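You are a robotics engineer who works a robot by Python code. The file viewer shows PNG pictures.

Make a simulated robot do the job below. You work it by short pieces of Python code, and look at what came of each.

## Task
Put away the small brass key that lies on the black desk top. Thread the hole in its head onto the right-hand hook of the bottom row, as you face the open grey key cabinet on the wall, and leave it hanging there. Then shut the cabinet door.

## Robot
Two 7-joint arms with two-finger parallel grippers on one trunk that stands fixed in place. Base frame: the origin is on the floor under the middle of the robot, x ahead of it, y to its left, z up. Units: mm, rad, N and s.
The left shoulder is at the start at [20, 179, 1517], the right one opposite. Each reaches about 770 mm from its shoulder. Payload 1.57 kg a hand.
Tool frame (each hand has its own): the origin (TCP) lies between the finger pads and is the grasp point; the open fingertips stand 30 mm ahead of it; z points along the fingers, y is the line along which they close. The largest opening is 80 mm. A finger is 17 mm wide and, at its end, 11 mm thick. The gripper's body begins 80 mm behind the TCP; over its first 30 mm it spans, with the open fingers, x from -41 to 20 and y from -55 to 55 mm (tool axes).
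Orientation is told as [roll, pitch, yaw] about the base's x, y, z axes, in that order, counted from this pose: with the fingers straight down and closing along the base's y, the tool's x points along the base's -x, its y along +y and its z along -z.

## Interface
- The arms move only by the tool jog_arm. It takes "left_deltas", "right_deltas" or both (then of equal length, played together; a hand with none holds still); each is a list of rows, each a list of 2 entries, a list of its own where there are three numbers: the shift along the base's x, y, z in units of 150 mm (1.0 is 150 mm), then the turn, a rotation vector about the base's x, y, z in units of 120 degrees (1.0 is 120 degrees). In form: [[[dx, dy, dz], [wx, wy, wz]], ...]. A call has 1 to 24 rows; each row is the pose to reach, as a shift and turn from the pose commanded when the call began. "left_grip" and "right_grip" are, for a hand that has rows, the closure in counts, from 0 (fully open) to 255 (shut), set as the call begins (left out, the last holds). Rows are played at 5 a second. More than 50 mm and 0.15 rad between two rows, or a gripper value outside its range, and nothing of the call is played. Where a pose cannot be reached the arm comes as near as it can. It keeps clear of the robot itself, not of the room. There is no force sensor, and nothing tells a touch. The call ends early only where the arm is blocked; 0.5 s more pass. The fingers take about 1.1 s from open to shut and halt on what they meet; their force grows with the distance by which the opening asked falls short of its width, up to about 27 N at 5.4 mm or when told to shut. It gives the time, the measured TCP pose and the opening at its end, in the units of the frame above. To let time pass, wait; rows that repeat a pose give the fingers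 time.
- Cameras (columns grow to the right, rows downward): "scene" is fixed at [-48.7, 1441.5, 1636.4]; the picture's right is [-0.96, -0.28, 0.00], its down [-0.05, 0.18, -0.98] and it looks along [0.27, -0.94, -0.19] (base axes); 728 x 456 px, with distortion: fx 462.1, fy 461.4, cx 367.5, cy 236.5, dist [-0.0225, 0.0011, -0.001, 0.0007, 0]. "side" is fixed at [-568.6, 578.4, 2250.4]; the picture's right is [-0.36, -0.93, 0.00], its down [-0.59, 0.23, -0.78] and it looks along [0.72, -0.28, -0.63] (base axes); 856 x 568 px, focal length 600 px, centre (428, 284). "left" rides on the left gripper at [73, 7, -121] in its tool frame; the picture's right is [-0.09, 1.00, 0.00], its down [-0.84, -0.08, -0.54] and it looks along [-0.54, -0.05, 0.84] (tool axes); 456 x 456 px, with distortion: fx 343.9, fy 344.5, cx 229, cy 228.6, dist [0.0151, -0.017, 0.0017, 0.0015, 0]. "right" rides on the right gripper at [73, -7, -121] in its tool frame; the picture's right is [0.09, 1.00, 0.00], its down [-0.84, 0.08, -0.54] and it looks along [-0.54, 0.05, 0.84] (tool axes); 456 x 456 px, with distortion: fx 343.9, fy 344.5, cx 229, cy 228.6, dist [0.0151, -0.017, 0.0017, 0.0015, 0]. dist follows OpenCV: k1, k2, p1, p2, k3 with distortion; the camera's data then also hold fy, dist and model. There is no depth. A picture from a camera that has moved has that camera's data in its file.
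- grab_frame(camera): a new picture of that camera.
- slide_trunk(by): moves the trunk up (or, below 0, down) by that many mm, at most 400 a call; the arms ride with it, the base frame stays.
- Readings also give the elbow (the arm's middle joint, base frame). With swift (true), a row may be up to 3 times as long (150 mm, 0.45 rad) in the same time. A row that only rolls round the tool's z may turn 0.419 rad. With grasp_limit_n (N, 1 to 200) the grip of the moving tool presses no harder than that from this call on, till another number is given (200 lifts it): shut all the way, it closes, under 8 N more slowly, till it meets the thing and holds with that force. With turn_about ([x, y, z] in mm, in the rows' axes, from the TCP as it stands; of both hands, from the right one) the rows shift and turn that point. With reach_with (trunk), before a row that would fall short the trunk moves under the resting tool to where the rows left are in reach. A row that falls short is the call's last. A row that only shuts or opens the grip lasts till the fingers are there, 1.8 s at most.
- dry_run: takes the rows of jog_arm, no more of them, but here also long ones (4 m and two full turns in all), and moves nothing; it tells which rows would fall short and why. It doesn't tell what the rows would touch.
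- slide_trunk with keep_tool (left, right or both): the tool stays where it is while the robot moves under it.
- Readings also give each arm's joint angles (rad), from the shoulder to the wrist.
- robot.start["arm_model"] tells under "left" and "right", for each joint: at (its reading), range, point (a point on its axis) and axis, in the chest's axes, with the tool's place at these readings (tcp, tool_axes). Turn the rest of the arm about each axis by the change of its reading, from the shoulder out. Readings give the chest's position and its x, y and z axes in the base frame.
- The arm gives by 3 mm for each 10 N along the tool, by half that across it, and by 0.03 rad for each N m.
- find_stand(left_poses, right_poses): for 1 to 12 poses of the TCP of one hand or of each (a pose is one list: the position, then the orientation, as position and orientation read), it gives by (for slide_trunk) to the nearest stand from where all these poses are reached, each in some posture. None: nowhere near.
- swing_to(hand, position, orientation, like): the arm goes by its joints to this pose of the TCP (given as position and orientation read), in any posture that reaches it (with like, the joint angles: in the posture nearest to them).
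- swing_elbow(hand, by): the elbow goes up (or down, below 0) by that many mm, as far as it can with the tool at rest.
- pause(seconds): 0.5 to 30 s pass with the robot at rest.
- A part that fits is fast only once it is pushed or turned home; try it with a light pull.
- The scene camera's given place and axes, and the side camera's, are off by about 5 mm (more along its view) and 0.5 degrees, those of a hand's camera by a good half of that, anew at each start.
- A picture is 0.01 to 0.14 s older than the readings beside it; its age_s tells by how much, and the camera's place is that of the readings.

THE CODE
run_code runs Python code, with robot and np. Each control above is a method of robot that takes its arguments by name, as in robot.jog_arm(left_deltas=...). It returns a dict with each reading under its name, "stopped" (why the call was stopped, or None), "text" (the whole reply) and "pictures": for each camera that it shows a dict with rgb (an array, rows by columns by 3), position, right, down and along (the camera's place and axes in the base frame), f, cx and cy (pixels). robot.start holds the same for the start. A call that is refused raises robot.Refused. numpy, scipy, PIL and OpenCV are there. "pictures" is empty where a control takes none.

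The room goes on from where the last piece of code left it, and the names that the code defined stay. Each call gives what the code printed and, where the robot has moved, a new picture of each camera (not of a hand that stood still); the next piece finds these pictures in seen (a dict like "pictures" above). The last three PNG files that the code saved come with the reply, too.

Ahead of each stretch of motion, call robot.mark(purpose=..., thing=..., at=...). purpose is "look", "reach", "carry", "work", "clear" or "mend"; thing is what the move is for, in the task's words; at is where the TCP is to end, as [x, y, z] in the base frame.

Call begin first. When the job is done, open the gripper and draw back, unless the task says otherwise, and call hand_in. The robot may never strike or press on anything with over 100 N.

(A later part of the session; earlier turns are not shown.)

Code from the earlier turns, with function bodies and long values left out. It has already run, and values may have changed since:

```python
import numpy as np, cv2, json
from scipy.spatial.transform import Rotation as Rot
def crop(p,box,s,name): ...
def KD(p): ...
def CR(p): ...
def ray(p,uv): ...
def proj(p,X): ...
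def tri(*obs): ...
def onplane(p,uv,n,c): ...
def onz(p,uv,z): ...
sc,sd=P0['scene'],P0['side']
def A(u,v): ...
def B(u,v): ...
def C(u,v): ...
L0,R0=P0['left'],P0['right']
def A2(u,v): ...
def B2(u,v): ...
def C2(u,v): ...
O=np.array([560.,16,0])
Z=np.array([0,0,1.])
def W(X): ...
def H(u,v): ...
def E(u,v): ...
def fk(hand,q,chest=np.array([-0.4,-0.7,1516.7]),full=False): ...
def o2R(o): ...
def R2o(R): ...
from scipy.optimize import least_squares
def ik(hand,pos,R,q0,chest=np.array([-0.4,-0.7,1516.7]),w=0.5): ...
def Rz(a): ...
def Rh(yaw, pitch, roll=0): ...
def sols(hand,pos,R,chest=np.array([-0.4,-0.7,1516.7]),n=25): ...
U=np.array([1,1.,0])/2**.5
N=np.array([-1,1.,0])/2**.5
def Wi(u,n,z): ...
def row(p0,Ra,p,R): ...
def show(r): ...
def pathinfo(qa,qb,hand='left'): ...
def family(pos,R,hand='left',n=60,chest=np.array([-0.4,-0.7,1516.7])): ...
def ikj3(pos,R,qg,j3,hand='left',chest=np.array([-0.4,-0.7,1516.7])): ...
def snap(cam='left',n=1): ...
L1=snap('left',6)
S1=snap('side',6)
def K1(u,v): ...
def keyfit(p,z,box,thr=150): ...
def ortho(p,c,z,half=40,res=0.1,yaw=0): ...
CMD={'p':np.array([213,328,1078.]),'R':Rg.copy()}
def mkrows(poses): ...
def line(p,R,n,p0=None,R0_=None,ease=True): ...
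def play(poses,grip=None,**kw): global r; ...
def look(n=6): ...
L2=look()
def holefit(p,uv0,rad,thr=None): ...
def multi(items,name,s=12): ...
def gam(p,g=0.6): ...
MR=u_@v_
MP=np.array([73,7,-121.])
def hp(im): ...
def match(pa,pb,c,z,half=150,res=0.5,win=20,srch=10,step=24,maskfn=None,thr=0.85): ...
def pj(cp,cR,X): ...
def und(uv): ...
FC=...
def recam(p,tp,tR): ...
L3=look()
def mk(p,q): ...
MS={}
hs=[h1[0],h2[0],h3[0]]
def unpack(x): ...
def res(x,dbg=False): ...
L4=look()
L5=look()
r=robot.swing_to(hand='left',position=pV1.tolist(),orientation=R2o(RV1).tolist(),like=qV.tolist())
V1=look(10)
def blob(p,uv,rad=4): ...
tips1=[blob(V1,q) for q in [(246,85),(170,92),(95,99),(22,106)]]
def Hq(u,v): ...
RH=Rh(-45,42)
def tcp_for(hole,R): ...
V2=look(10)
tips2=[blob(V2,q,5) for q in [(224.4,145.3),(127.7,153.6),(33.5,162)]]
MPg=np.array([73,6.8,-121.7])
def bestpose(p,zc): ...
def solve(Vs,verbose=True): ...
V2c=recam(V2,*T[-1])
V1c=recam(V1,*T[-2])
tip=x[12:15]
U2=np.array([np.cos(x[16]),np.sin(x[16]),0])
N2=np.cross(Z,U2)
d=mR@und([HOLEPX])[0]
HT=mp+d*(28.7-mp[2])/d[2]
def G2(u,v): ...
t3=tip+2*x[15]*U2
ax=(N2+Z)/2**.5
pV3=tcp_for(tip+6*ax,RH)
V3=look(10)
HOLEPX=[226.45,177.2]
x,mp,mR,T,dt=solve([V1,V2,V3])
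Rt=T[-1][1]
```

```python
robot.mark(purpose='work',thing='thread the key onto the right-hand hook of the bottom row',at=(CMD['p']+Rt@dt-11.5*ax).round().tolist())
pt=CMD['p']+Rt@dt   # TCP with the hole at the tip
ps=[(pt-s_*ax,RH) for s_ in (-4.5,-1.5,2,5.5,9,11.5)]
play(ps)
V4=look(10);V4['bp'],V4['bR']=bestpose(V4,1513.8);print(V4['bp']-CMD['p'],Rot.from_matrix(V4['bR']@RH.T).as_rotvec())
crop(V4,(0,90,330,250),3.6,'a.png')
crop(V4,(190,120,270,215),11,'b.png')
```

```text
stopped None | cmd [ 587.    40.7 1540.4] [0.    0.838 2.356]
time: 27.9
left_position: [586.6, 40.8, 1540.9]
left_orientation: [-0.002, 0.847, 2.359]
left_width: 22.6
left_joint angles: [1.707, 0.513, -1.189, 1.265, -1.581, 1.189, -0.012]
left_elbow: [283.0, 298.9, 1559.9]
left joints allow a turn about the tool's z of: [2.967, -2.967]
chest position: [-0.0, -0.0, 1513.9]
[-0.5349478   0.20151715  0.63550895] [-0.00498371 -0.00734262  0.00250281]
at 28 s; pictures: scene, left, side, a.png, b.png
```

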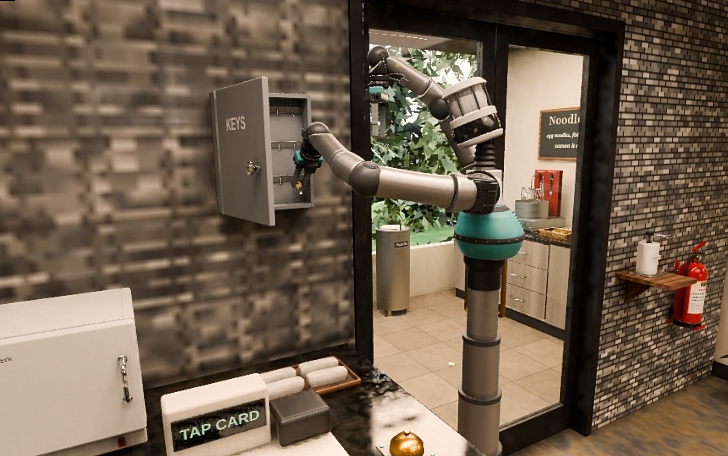

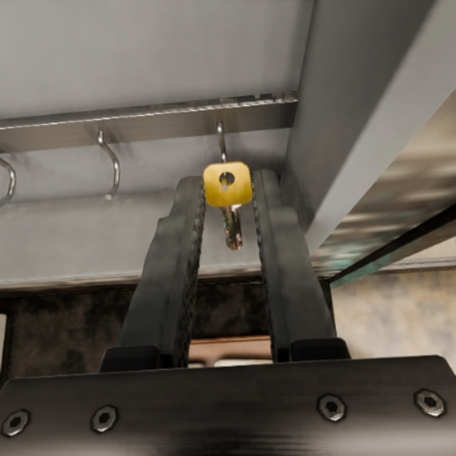

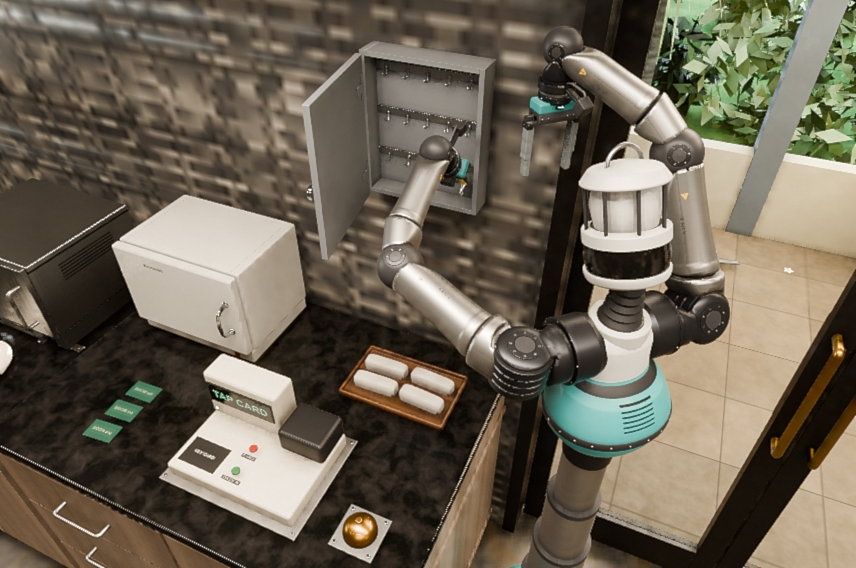

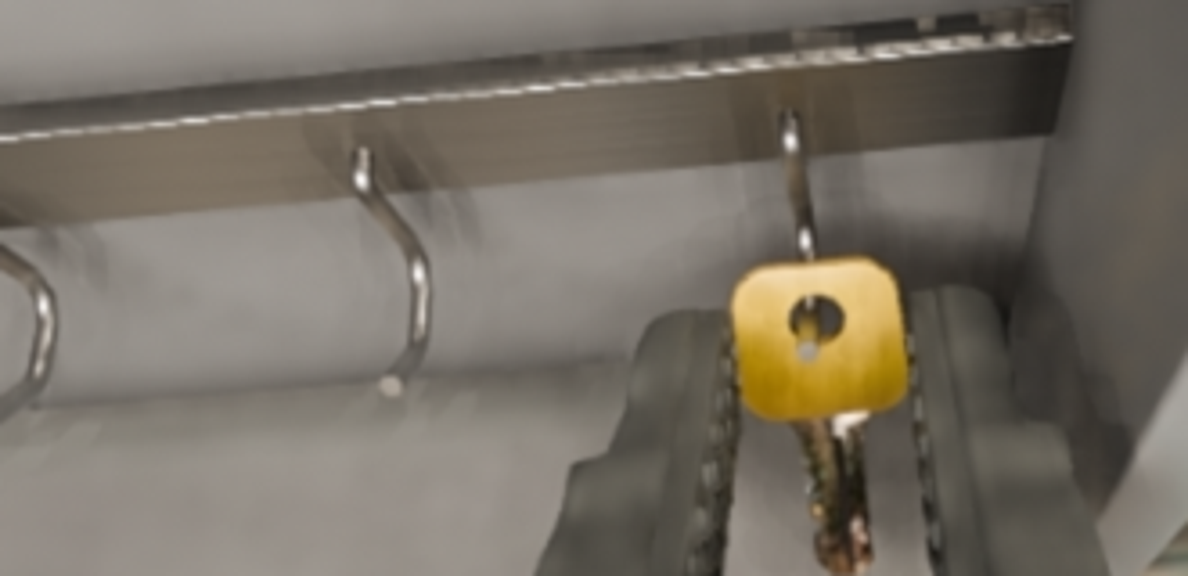

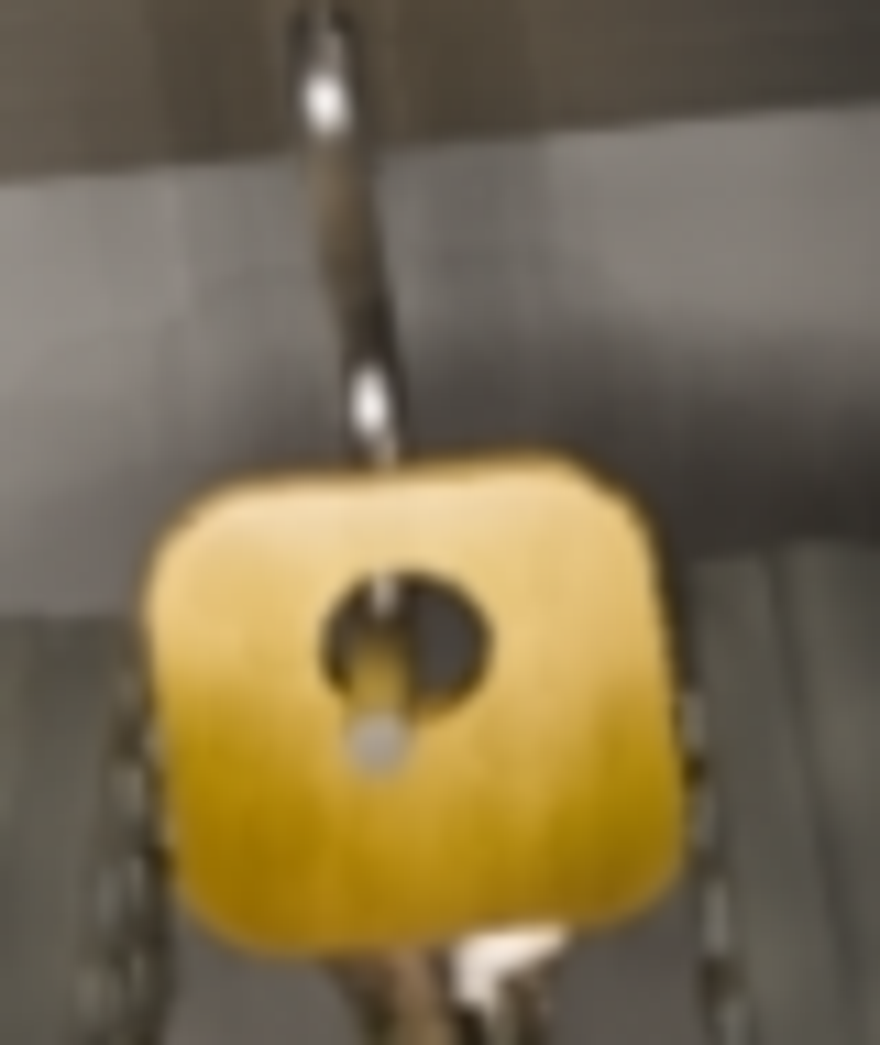

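```python
V4['tips']={0:np.array([190+379/11-.5,120+745/11-.5]),1:blob(V4,(108.2,196.3),5)};print(V4['tips'])
HOLEPX=[226.45,177.9]
x,mp,mR,T,dt4=solve([V1,V2,V3,V4])
Rt=T[-1][1];hv=-Rt@dt4;print('hole rel tip (u,n,z)',hv@U2,hv@N2,hv[2])
V4c=recam(V4,*T[-1]);tip=x[12:15]
def G4(u,v): return (u/3.6-.5,90+v/3.6-.5)
t2=tip+x[15]*U2
print([ (W(onplane(V4c,G4(*q),U2,t2@U2))-W(t2))[1:].round(1).tolist() for q in [(364,152),(361,180),(392,220),(415,260),(422,300),(419,340),(410,365),(391,385)]])
print('inner wall',[W(onplane(V4c,q,N,O@N+3)) for q in [(434,0),(303,238),(311,252)]])
crop(gam(V4,0.6),(230,140,350,300),7,'a.png')
```

```text
{0: array([223.95454545, 187.22727273]), 1: array([108.09827707, 196.83403657])}
mount [ 1.4548  0.1365  1.1874 -0.0012 -0.004  -0.0013] desk 919.9 keytop 920.9 tip [  37.5  -19.4 1534.6] sp 52.51 45.09
res [-0.1   0.09  0.13 -0.06 -0.01 -0.06 -0.    0.07  0.02 -0.04  0.03 -0.02 -0.02  0.02  0.02  0.08 -0.05 -0.09  0.01  0.06  0.02  0.02 -0.03 -0.05]
pose corr [-0.0913  0.0216 -0.3004  0.0002  0.0002 -0.     -0.0026 -0.4415  0.1836 -0.0001 -0.0001 -0.     -0.1692  0.5494 -0.1017  0.0001  0.      0.0002  0.263
 -0.1294  0.2185  0.0001 -0.0001 -0.0002]
tip-hole in tool [  0.59  -0.99 -10.87] +- [0.47 0.11 0.98]
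hole rel tip (u,n,z) -0.9710099138184797 -7.74529827721504 -7.645668609155407
[[-26.8, 10.4], [-22.6, 10.8], [-22.2, 1.5], [-20.4, -6.3], [-15.8, -9.1], [-9.7, -8.5], [-5.1, -5.8], [-0.2, -0.1]]
inner wall [array([   4.6,    3. , 1642.2]), array([   3.4,    3. , 1520.9]), array([  -5.9,    3. , 1485.1])]
at 28 s; pictures: a.png
```

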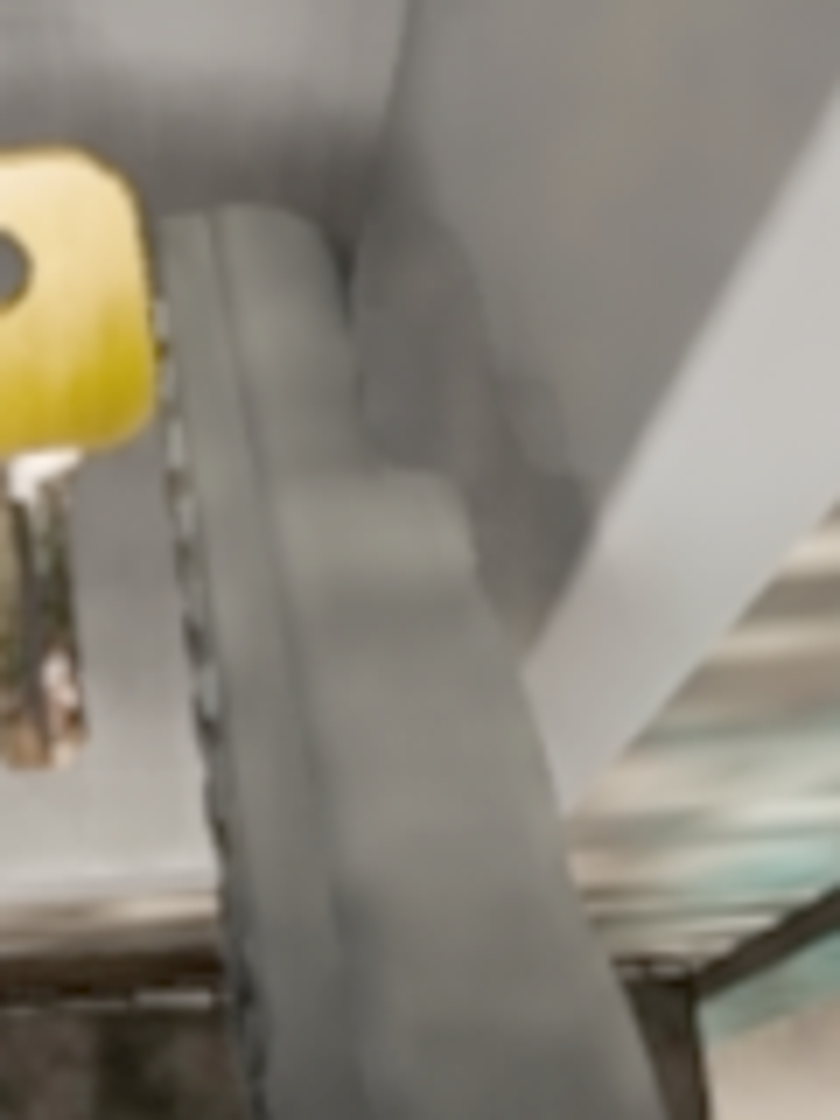

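```python
for px in ((294,207),(297,216),(310,255),(324,300),(277,175)):
    d=mR@und([px])[0];print(px,[(mp+d*(xx-mp[0])/d[0]).round(1) for xx in (8.5,)])
d=mR@und([HOLEPX])[0];HT=mp+d*(28.7-mp[2])/d[2]
h0=CMD['p']+CMD['R']@HT
dh=(-11.5-hv@N2)*N2+(-8.9-hv[2])*Z+0.9*U2
ps=[]
for s_,pt_ in ((0.2,38),(0.45,32.5),(0.75,27.5),(1,24)):
    R=Rh(-45,pt_);ps.append((tcp_for(h0+dh*s_,R),R))
print(robot.dry_run(left_deltas=mkrows(ps))['text'])
play(ps)
V5=look(10);V5['bp'],V5['bR']=bestpose(V5,1513.8);print(V5['bp']-CMD['p'],Rot.from_matrix(V5['bR']@CMD['R'].T).as_rotvec())
crop(gam(V5,0.7),(180,110,340,280),6,'b.png')
```

```text
(294, 207) [array([ 8.5, 25.9, -6.9])]
(297, 216) [array([  8.5,  25.9, -13.5])]
(310, 255) [array([  8.5,  26.1, -36.5])]
(324, 300) [array([  8.5,  25.9, -55.4])]
(277, 175) [array([ 8.5, 23. , 22.5])]
every row is in reach
stopped None | cmd [ 588.1   40.9 1530.5] [-0.     1.152  2.356]
time: 29.1
left_position: [588.6, 41.9, 1531.7]
left_orientation: [-0.004, 1.157, 2.349]
left_width: 22.6
left_joint angles: [1.52, 0.679, -1.147, 1.529, -1.686, 0.805, 0.054]
left_elbow: [263.5, 342.1, 1518.7]
left joints allow a turn about the tool's z of: [2.967, -2.967]
chest position: [-1.2, 0.3, 1516.0]
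[0.10668677 0.00420445 0.06587497] [-0.00237048 -0.00551978 -0.00295358]
at 29 s; pictures: scene, left, side, b.png
```

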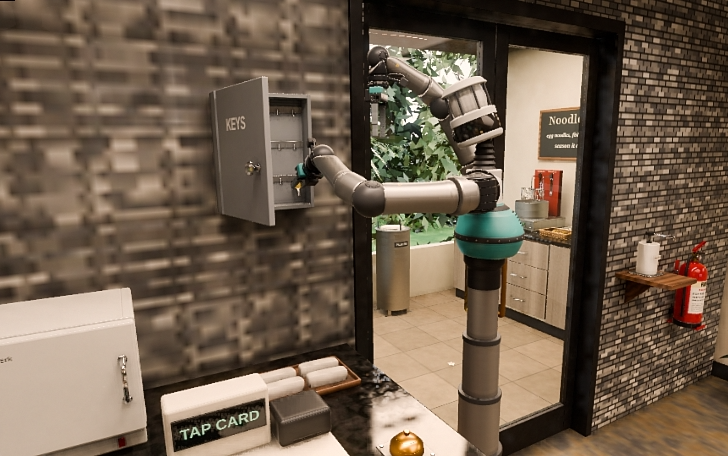

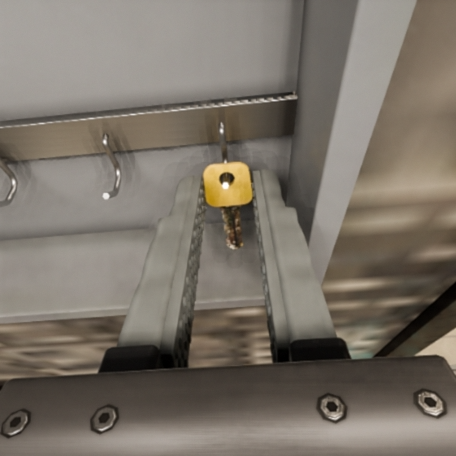

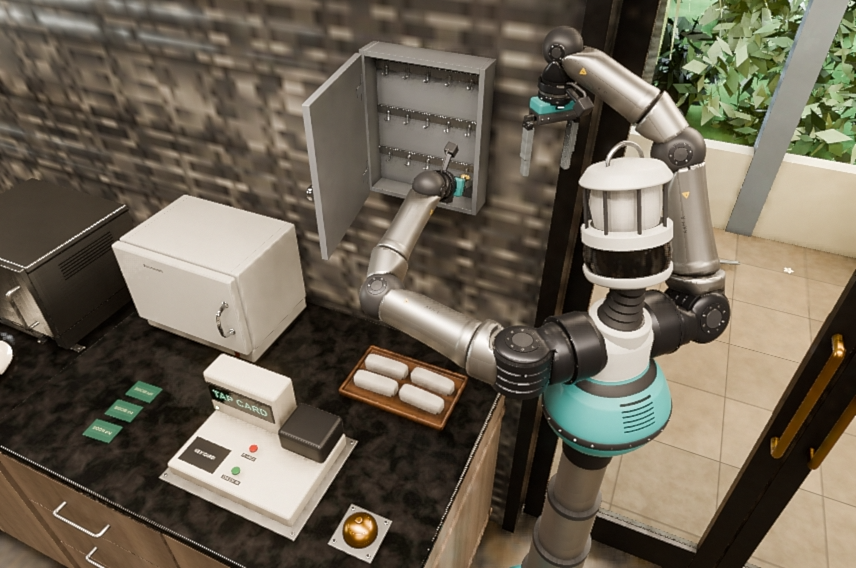

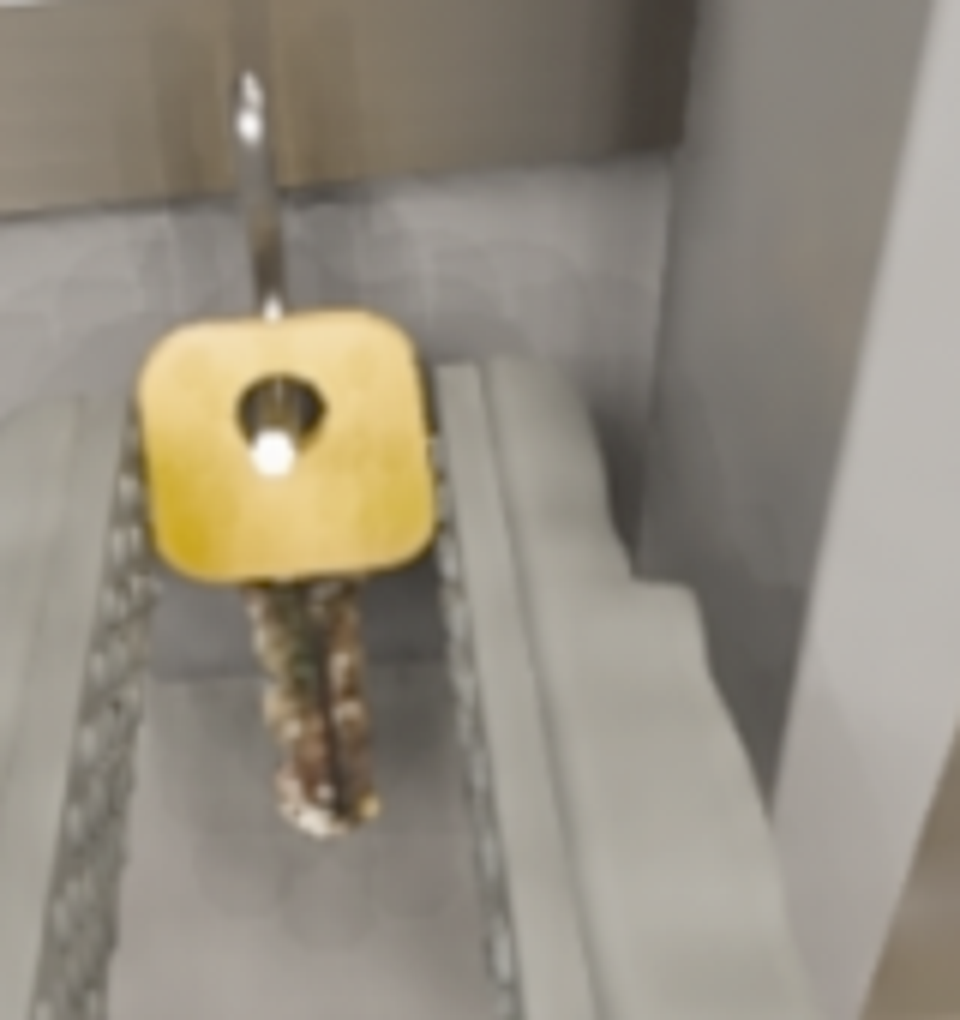

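```python
SC=snap('scene',10);SD=snap('side',10)
crop(gam(SC,0.8),(200,65,330,235),6,'a.png')
crop(gam(S1,0.8),(295,35,405,270),5,'b.png')
crop(gam(L0,0.8),(200,220,400,380),5,'c.png')
```

```text
at 29 s; pictures: a.png, b.png, c.png
```

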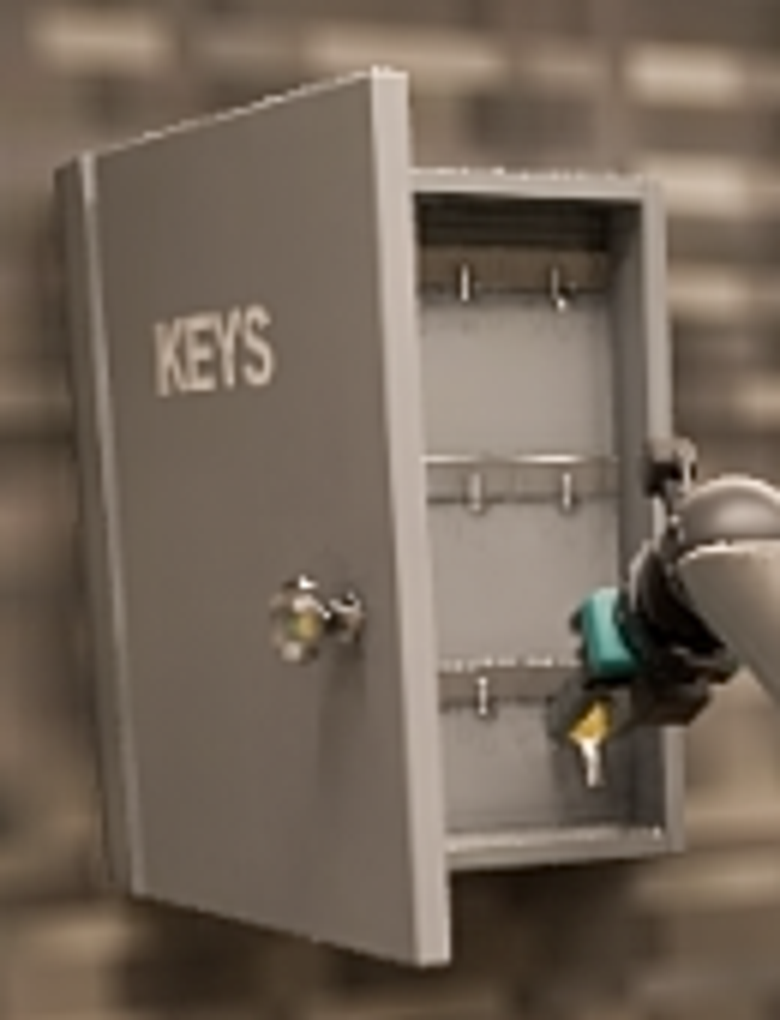

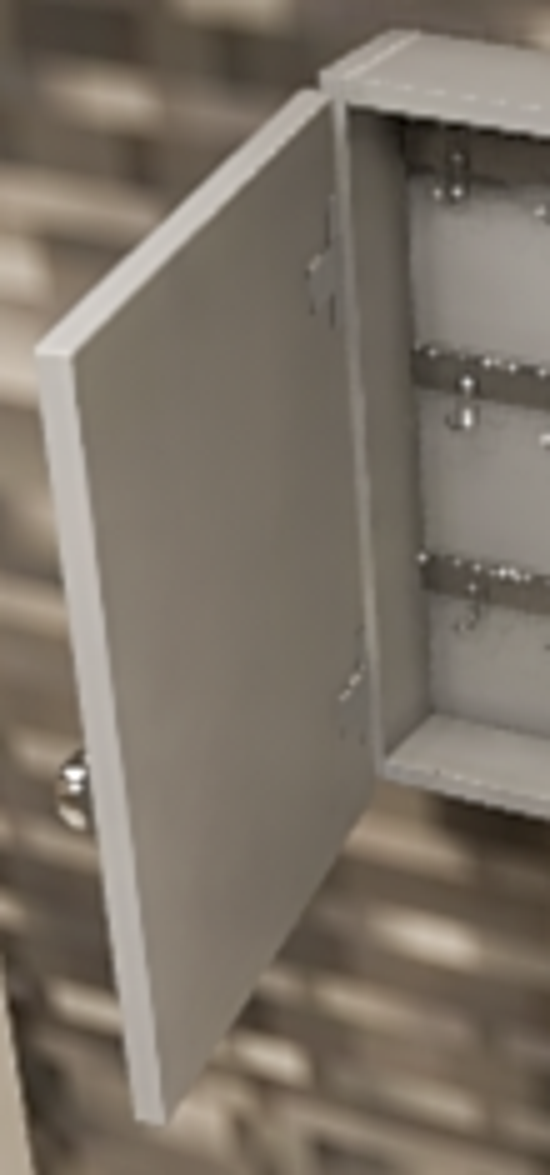

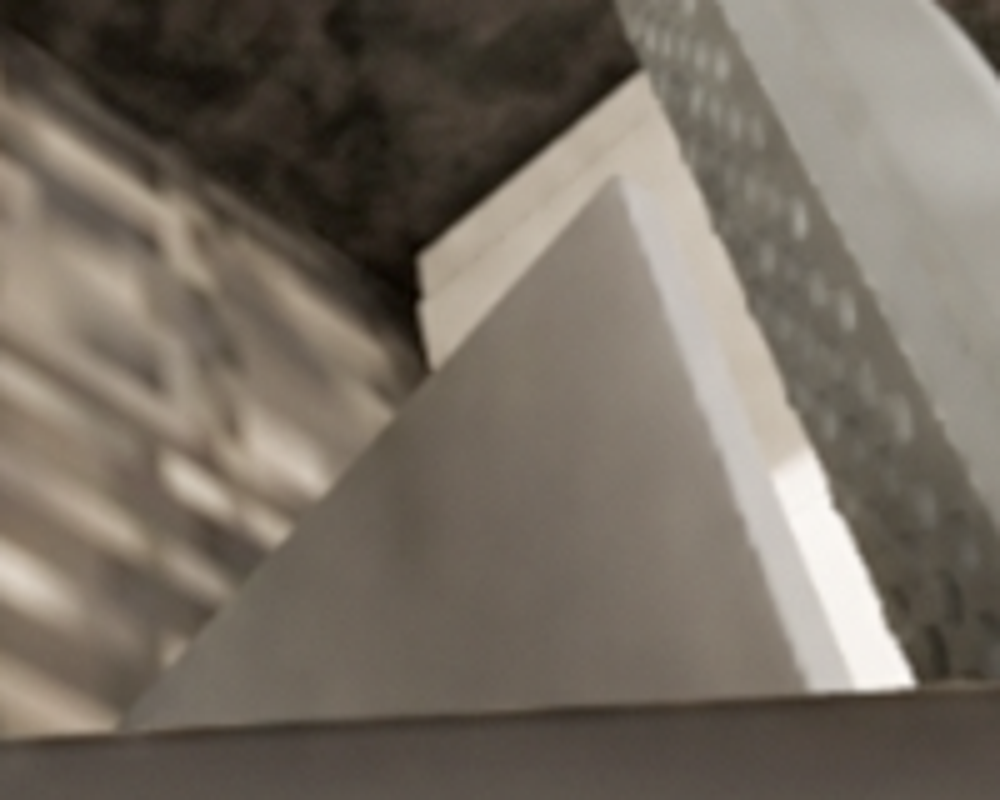

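```python
def Sa(u,v): return (200+u/6-.5,65+v/6-.5)
def Sb(u,v): return (295+u/5-.5,35+v/5-.5)
def Sc(u,v): return (200+u/5-.5,220+v/5-.5)
def Sd(u,v): return (350+u/6-.5,35+v/6-.5)
L0c=recam(L0,np.array([276.5,289.7,1704]),o2R([0.002,-0.001,0.001]));V1c=recam(V1,*T[3])
def pert(p,d):
    q=dict(p);q['position']=p['position']+d[:3];q['right'],q['down'],q['along']=(Rot.from_rotvec(d[3:]).as_matrix()@CR(p)).T;return q
def dres(y,dbg=False):
    a,b,c=pert(sc,y[:6]),pert(sd,y[6:12]),pert(R0,y[12:18]);u0,u1,nf,z0,z1,hu,hn,th,wd,tk,dz0,dz1=y[18:30];kn=y[30:33];kb=y[33:36]
    e=np.array([-np.cos(th),np.sin(th)]);o=np.array([np.sin(th),np.cos(th)])
    D=lambda r_,t_,z:Wi(*(np.array([hu,hn])+r_*e+t_*o),z)
    obs=[(a,Wi(u0,nf,z1),Sa(662,181)),(a,Wi(u0,nf,z0),Sa(684,850)),(b,Wi(u0,nf,z1),Sd(811,206)),(b,Wi(u0,nf,z0),Sd(755,1081)),(b,Wi(u1,nf,z1),Sb(321,75)),(V1c,Wi(u0,nf,z0),(303,177)),(c,Wi(u0,nf,z0),E(251,45)),
     (a,D(wd,tk,dz1),Sa(371,70)),(a,D(wd,0,dz1),Sa(407,71)),(a,D(wd,tk,dz0),Sa(417,965)),(a,D(wd,0,dz0),Sa(449,964)),(a,D(0,tk,dz1),Sa(95,154)),(a,D(0,tk,dz0),Sa(142,894)),
     (b,D(wd,tk,dz1),Sb(36,351)),(b,D(wd,0,dz1),Sb(72,355)),(b,D(wd,tk,dz0),Sb(137,1121)),(b,D(wd,0,dz0),Sb(166,1124)),(b,D(0,tk,dz1),Sb(305,89)),(b,D(0,0,dz1),Sb(332,95)),
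     (L0c,D(wd,0,dz0),Sc(619,176)),
     (a,np.array([182.9,323.6,922]),A2(617,317)),(b,np.array([182.9,323.6,922]),C(542,370)),
     (a,tip,A(605,712)),(a,tip+52.5*U,A(513,712)),(b,tip,Sd(685,852)),(b,tip+52.5*U,Sd(566,827)),(c,tip+52.5*U,H(487,295)),
     (a,D(*kn),Sa(296,622)),(b,D(*kn),Sb(80,791)),(a,D(kb[0],tk,kn[2]),Sa(347,617))]
    rr=[proj(p,X)-uv for p,X,uv in obs]
    if dbg: print(np.array(rr).round(1).tolist())
    return np.r_[np.concatenate(rr)/0.4,y[:18]/np.r_[[6]*3,[.009]*3,[6]*3,[.009]*3,[2.5]*3,[.004]*3],(u0+u1-285)/2,(kb[0]-kn[0])/1,kb[1:],(nf-2.5)/2]
y0=np.r_[np.zeros(18),-6,291,2,1450,1805,285,5,1.45,295,16,1450,1805,260,45,1590,260,0,0]
sy=least_squares(dres,y0,x_scale='jac');dres(sy.x,True);y=sy.x
print(y[:18].round(3));print(dict(zip('u0 u1 nf z0 z1 hu hn th wd tk dz0 dz1 kr kt kz'.split(),y[18:33].round(3))),np.degrees(y[25]))
scc,sdc=pert(sc,y[:6]),pert(sd,y[6:12])
```

```text
[[-0.5, -0.8], [-0.5, -0.7], [0.9, 0.7], [0.3, -0.1], [0.0, -0.1], [-0.3, 0.1], [0.0, -0.3], [0.3, -0.1], [-0.5, 0.2], [0.1, -0.0], [-0.4, -0.5], [-0.7, -1.1], [-0.1, -0.7], [-0.1, -0.1], [-0.6, -0.1], [-0.4, -0.0], [-0.6, 0.3], [0.1, 0.9], [0.4, 0.2], [-0.9, -0.5], [-0.6, -0.7], [0.5, -0.1], [1.3, 1.8], [1.2, 2.5], [-0.2, -0.6], [-0.4, -0.8], [-0.1, 0.2], [-0.2, -0.1], [0.2, -0.3], [0.9, 0.3]]
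[ 12.332 -16.132   4.716   0.003  -0.01   -0.009  -0.488   3.898  -4.159  -0.008   0.003  -0.004  -1.432  -2.052   0.522  -0.001   0.001  -0.002]
{'u0': np.float64(-7.586), 'u1': np.float64(292.815), 'nf': np.float64(3.684), 'z0': np.float64(1449.575), 'z1': np.float64(1805.561), 'hu': np.float64(275.758), 'hn': np.float64(23.295), 'th': np.float64(1.404), 'wd': np.float64(295.665), 'tk': np.float64(13.278), 'dz0': np.float64(1451.155), 'dz1': np.float64(1804.281), 'kr': np.float64(253.318), 'kt': np.float64(39.277), 'kz': np.float64(1591.218)} 80.43315647860861
at 29 s; pictures: none, as the robot has not moved
```

```python
Rr=CMD['R'].copy();pr_=CMD['p']+1.0*U-80*Rr[:,2]
robot.mark(purpose='clear',thing='small brass key',at=pr_.round().tolist())
play([(CMD['p']+0.5*U,Rr)]*2,grip=156)
K0=look(3)
if r['left_width']>28:
    play(line(pr_,Rr,5))
K1_=look(8)
multi([(gam(K0,0.8),(180,110,280,260)),(gam(K1_,0.8),(180,40,280,190))],'a.png',6)
crop(snap('side',6),(425,140,495,220),10,'b.png')
```

```text
stopped None | cmd [ 588.4   41.3 1530.5] [-0.     1.152  2.356]
time: 29.9
left_position: [588.5, 40.8, 1530.7]
left_orientation: [-0.003, 1.155, 2.35]
left_width: 31.2
left_joint angles: [1.517, 0.677, -1.147, 1.525, -1.686, 0.805, 0.051]
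left_elbow: [260.9, 342.9, 1515.7]
left joints allow a turn about the tool's z of: [2.967, -2.967]
chest position: [-0.8, 0.2, 1516.0]
stopped None | cmd [ 537.1   93.3 1563. ] [-0.     1.152  2.356]
time: 31.7
left_position: [537.0, 93.9, 1564.1]
left_orientation: [-0.003, 1.157, 2.35]
left_width: 31.2
left_joint angles: [1.538, 0.895, -1.068, 1.735, -1.583, 0.888, 0.07]
left_elbow: [224.6, 389.6, 1524.5]
left joints allow a turn about the tool's z of: [2.967, -2.793]
chest position: [-1.0, 0.3, 1516.0]
at 32 s; pictures: scene, left, side, a.png, b.png
```

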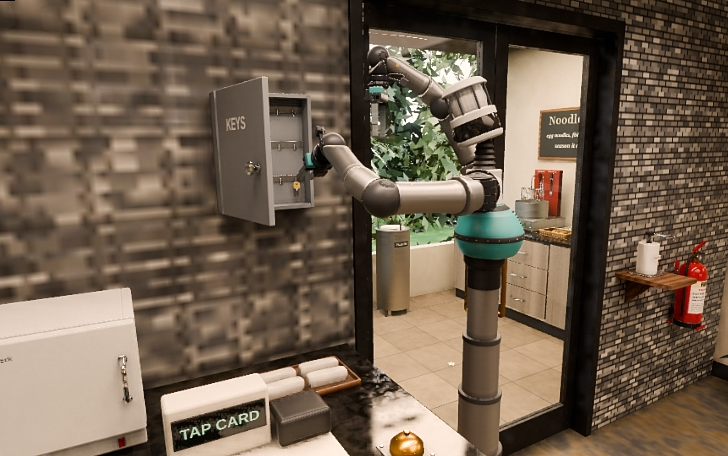

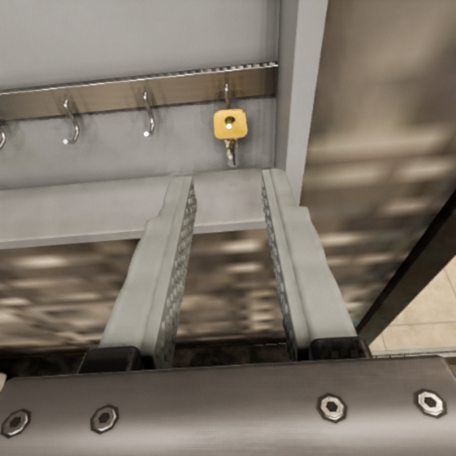

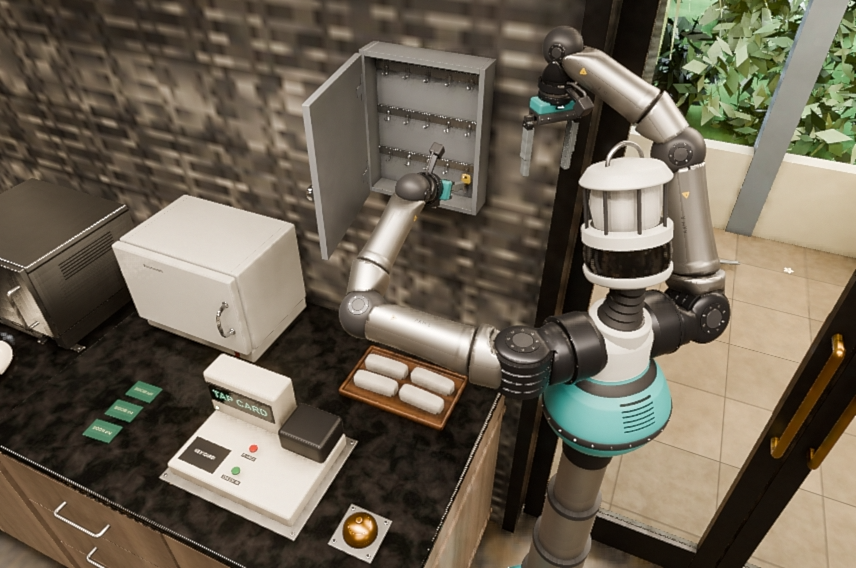

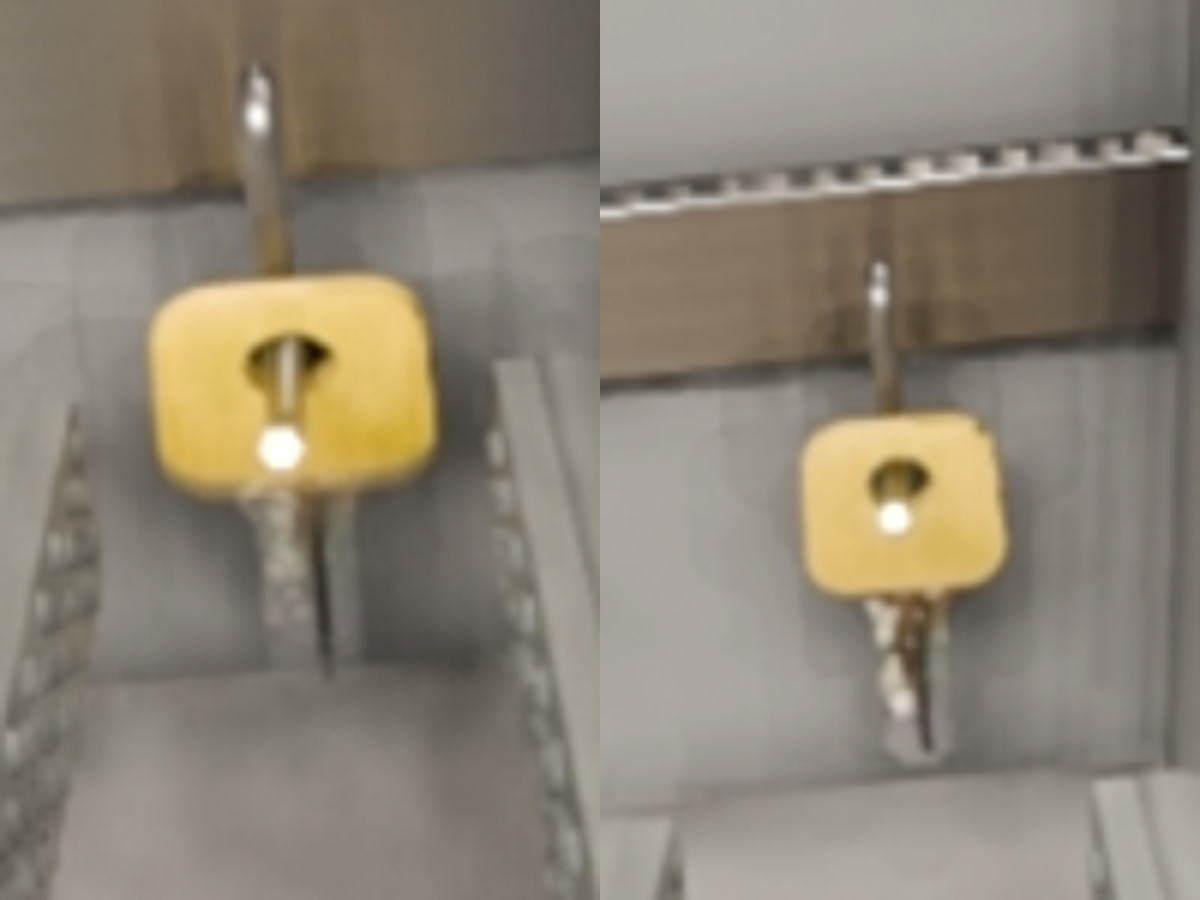

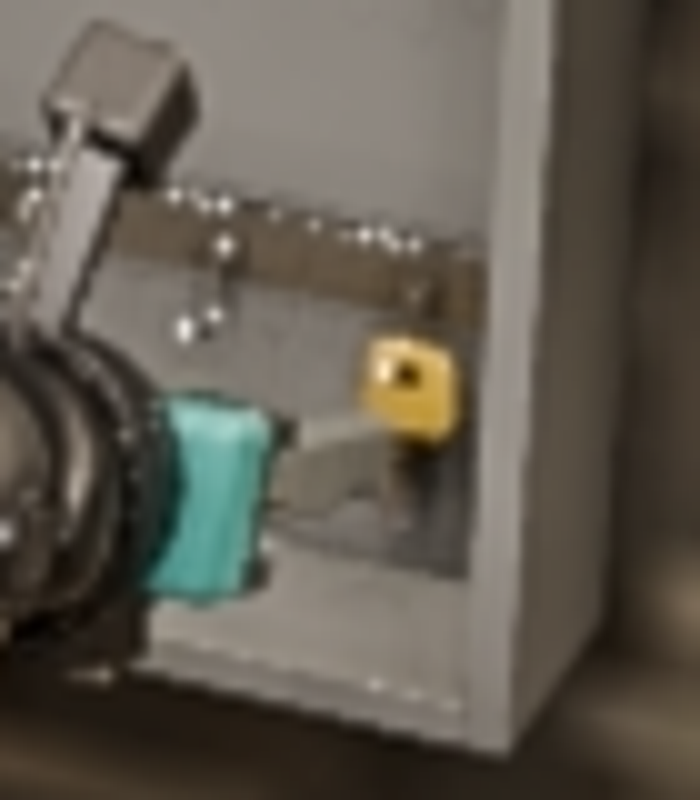

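```python
from scipy.interpolate import CubicSpline
t0=W(CMD['p']+30*CMD['R'][:,2]);print(t0)
wp=np.array([[*t0,-45,24],[80,165,1537,-43,21],[137,277,1520,-40,18],[190,335,1510,-38,15],[240,347,1505,-38,15],[271,322,1505,-41,15],[270,282,1505,-46,15]])
dd=np.r_[0,np.cumsum(np.linalg.norm(np.diff(wp[:,:3],axis=0),axis=1))];cs=CubicSpline(dd,wp,bc_type='natural')
v=np.array([15,30,42,45,45,45,45,42,38,33,28,24,20,15,9.]);ss=np.cumsum(v)/v.sum()*dd[-1]
def tippose(u,n,z,yaw,pit):
    R=Rh(yaw,pit);return (Wi(u,n,z)-30*R[:,2],R)
around=[tippose(*cs(s_)) for s_ in ss]
PV=np.array([293,21.])
def doorpt(th,rad=262,push=0,yaw=-46):
    t=np.radians(th);e=np.array([-np.cos(t),np.sin(t)]);o=np.array([np.sin(t),np.cos(t)])
    # fingertip's right-hand corner rides on the door's outer face
    c=PV+rad*e+(-2.3-push)*o+np.array([10.0,2.2*np.cos(t)])
    return tippose(c[0],c[1],1505,yaw,15)
ths=[80.4,77,72,66,59.5,53,46.5,40,33.5,27.5,22,17,12.5,9,6,3.7,2,0.8,0]
pushp=[doorpt(t,yaw=-46+(80.4-t)/80.4) for t in ths]+[doorpt(0,push=2.3,yaw=-45)]
def clear_door(p,R,th=80.4):
    t=np.radians(th);e=np.array([-np.cos(t),np.sin(t)]);o=np.array([np.sin(t),np.cos(t)]);m=1e9
    pts=[[x_,y_,z_] for x_ in(-9,9) for y_ in(-15,15) for z_ in(30,0,-40,-80)]+[[x_,y_,z_] for x_ in(-41,20) for y_ in(-60,0,60) for z_ in(-80,-130)]+[[90,y_,-110] for y_ in(-15,30)]
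    for q in pts:
        w_=W(p+R@np.array(q,float))[:2]-PV;a,b=w_@e,w_@o
        m=min(m,np.hypot(max(0,a-300,-a),max(0,b+2.3,-17-b)))
    return round(m)
q=np.array(r['left_joint angles']);prev=(CMD['p'],CMD['R'])
for p,R in around+pushp:
    q,e=ik('left',p,R,q);print(round(np.linalg.norm(p-prev[0])),W(p+30*R[:,2]),clear_door(p,R),q.round(2),round(e,1),W(fk('left',q,full=True)[2][3]).round());prev=(p,R)
print(robot.dry_run(left_deltas=mkrows(around+pushp[1::3]+pushp[-1:]))['text'])
```

```text
[  38.5   43.5 1550.8]
15 [  42.9   57.5 1549.3] 138 [ 1.52  0.94 -1.06  1.76 -1.56  0.89  0.06] 0.0 [  25.  517. 1522.]
30 [  51.7   85.4 1546.4] 125 [ 1.49  1.04 -1.03  1.82 -1.51  0.86  0.01] 0.0 [  21.  546. 1517.]
41 [  64.8  124.2 1542.1] 108 [ 1.43  1.18 -0.99  1.87 -1.41  0.83 -0.08] 0.0 [  12.  585. 1514.]
44 [  80.1  165.3 1537. ] 91 [ 1.37  1.32 -0.96  1.9  -1.26  0.79 -0.21] 0.0 [  -4.  624. 1514.]
44 [  97.5  205.4 1531.2] 74 [ 1.32  1.46 -0.95  1.9  -1.09  0.76 -0.39] 0.0 [ -23.  658. 1518.]
44 [ 117.5  244.3 1525.2] 64 [ 1.29  1.58 -0.99  1.86 -0.89  0.75 -0.61] 0.0 [ -43.  685. 1525.]
44 [ 140.2  281.9 1519.2] 74 [ 1.29  1.66 -1.06  1.79 -0.69  0.76 -0.83] 0.0 [ -59.  702. 1531.]
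41 [ 165.2  314.2 1514. ] 46 [ 1.31  1.7  -1.13  1.69 -0.53  0.81 -1.02] 0.0 [ -67.  710. 1532.]
38 [ 194.4  337.7 1509.4] 29 [ 1.31  1.68 -1.16  1.54 -0.45  0.89 -1.14] 0.0 [ -63.  706. 1529.]
33 [ 225.7  348.2 1505.9] 31 [ 1.32  1.6  -1.15  1.35 -0.47  1.   -1.18] 0.0 [ -47.  689. 1524.]
28 [ 252.7  341.8 1504.7] 22 [ 1.36  1.47 -1.13  1.14 -0.53  1.11 -1.2 ] 0.0 [ -24.  659. 1517.]
25 [ 269.7  324.8 1505. ] 15 [ 1.42  1.33 -1.13  0.94 -0.58  1.22 -1.23] 0.0 [  -4.  625. 1515.]
19 [ 273.6  306.3 1505.1] 16 [ 1.47  1.23 -1.14  0.82 -0.61  1.28 -1.25] 0.0 [   7.  599. 1516.]
15 [ 271.9  291.3 1505. ] 11 [ 1.49  1.17 -1.14  0.76 -0.62  1.31 -1.27] 0.0 [  12.  583. 1517.]
9 [ 270.  282. 1505.] 8 [ 1.5   1.14 -1.14  0.72 -0.63  1.33 -1.27] 0.0 [  15.  574. 1518.]
13 [ 257.   279.3 1505. ] 0 [ 1.46  1.21 -1.14  0.88 -0.6   1.25 -1.24] 0.0 [   9.  593. 1514.]
16 [ 241.8  276.3 1505. ] 0 [ 1.43  1.28 -1.14  1.03 -0.58  1.17 -1.2 ] 0.0 [   2.  612. 1512.]
23 [ 219.9  270.1 1505. ] 0 [ 1.39  1.35 -1.15  1.21 -0.56  1.07 -1.16] 0.0 [  -8.  632. 1513.]
27 [ 194.3  260.3 1505. ] 20 [ 1.37  1.42 -1.16  1.38 -0.56  0.96 -1.11] 0.0 [ -17.  648. 1514.]
30 [ 168.   246.7 1505. ] 32 [ 1.37  1.47 -1.17  1.54 -0.58  0.85 -1.05] 0.0 [ -24.  659. 1516.]
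30 [ 143.5  230.2 1505. ] 27 [ 1.37  1.49 -1.18  1.67 -0.62  0.76 -0.97] 0.0 [ -27.  664. 1517.]
30 [ 121.  211. 1505.] 44 [ 1.38  1.48 -1.19  1.78 -0.7   0.67 -0.86] 0.0 [ -26.  662. 1517.]
30 [ 100.8  189.3 1505. ] 65 [ 1.4   1.45 -1.21  1.86 -0.82  0.59 -0.73] 0.0 [ -21.  656. 1516.]
30 [  83.3  165.5 1505. ] 82 [ 1.43  1.4  -1.24  1.91 -0.97  0.53 -0.57] 0.0 [ -14.  644. 1515.]
27 [  69.5  141.9 1505. ] 96 [ 1.47  1.34 -1.28  1.94 -1.12  0.49 -0.41] 0.0 [  -6.  628. 1516.]
25 [  59.2  119.1 1505. ] 110 [ 1.51  1.28 -1.32  1.95 -1.26  0.46 -0.26] 0.0 [   3.  610. 1517.]
23 [  51.8   97.5 1505. ] 121 [ 1.54  1.21 -1.36  1.94 -1.38  0.44 -0.14] 0.0 [  10.  592. 1518.]
21 [  46.7   77.6 1505. ] 129 [ 1.56  1.15 -1.38  1.91 -1.48  0.43 -0.04] 0.0 [  15.  574. 1520.]
16 [  43.9   61.9 1505. ] 135 [ 1.57  1.09 -1.39  1.89 -1.54  0.43  0.02] 0.0 [  19.  559. 1521.]
14 [  42.2   48.3 1505. ] 139 [ 1.57  1.05 -1.4   1.86 -1.58  0.43  0.06] 0.0 [  21.  546. 1522.]
11 [  41.4   37.8 1505. ] 141 [ 1.58  1.01 -1.41  1.83 -1.61  0.42  0.08] 0.0 [  23.  536. 1522.]
8 [  41.1   30.  1505. ] 143 [ 1.58  0.99 -1.41  1.81 -1.62  0.42  0.1 ] 0.0 [  24.  528. 1523.]
5 [  41.    24.6 1505. ] 144 [ 1.58  0.97 -1.41  1.79 -1.63  0.42  0.1 ] 0.0 [  24.  522. 1523.]
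4 [  41.    20.9 1505. ] 145 [ 1.58  0.96 -1.41  1.78 -1.63  0.42  0.11] 0.0 [  24.  519. 1523.]
2 [  41.    18.6 1505. ] 145 [ 1.58  0.95 -1.42  1.77 -1.64  0.42  0.11] 0.0 [  25.  517. 1523.]
every row is in reach
at 32 s; pictures: scene, side
```

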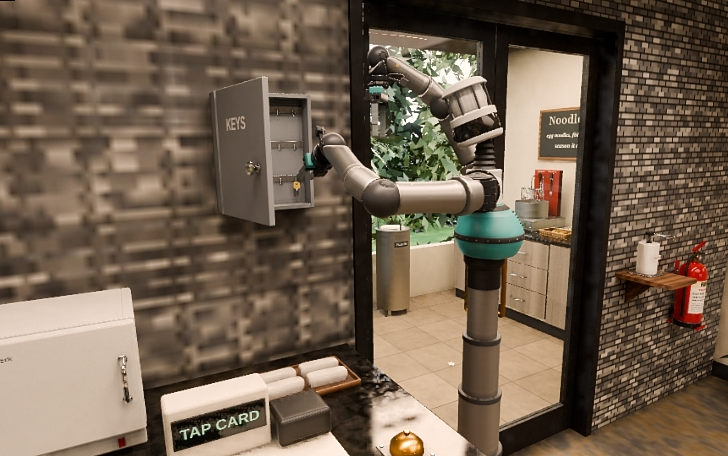

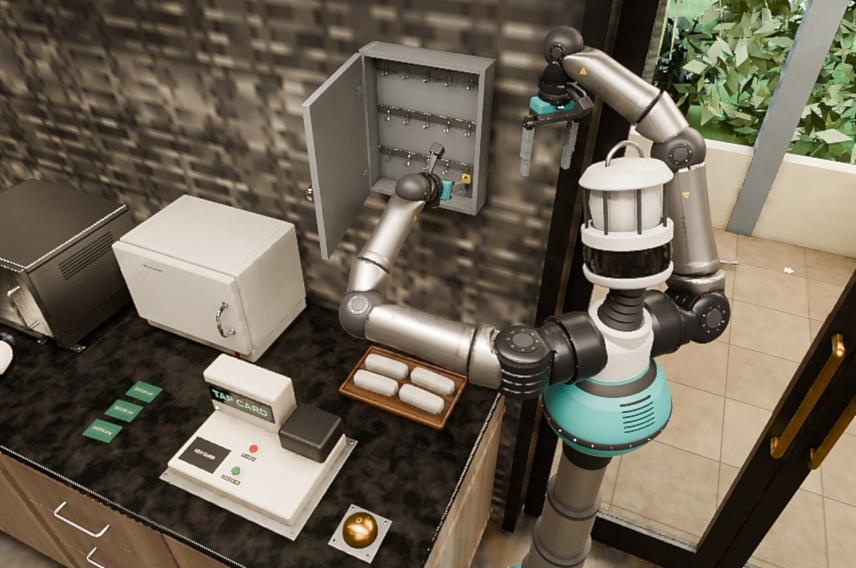

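```python
wp[3,:2]=[189,339];wp[4,:2]=[243,352];wp[5,:2]=[276,325];wp[6,:2]=[272,282]
dd=np.r_[0,np.cumsum(np.linalg.norm(np.diff(wp[:,:3],axis=0),axis=1))];cs=CubicSpline(dd,wp,bc_type='natural')
ss=np.cumsum(v)/v.sum()*dd[-1];around=[tippose(*cs(s_)) for s_ in ss];print([clear_door(*a) for a in around])
robot.mark(purpose='reach',thing='cabinet door',at=around[-1][0].round().tolist())
play(around,grip=255)
D1=look(6)
crop(snap('side',6),(280,130,500,310),5,'a.png')
```

```text
[138, 125, 107, 90, 72, 64, 70, 43, 33, 36, 24, 21, 20, 14, 10]
stopped None | cmd [ 532.8  428.6 1512.8] [-0.     1.309  2.339]
time: 35.2
left_position: [533.3, 428.0, 1514.0]
left_orientation: [0.008, 1.307, 2.344]
left_width: 0.0
left_joint angles: [1.452, 1.11, -1.016, 0.691, -0.717, 1.368, -1.258]
left_elbow: [172.1, 430.1, 1516.0]
left joints allow a turn about the tool's z of: [1.745, -4.363]
chest position: [-1.3, -0.1, 1516.4]
at 35 s; pictures: scene, left, side, a.png
```

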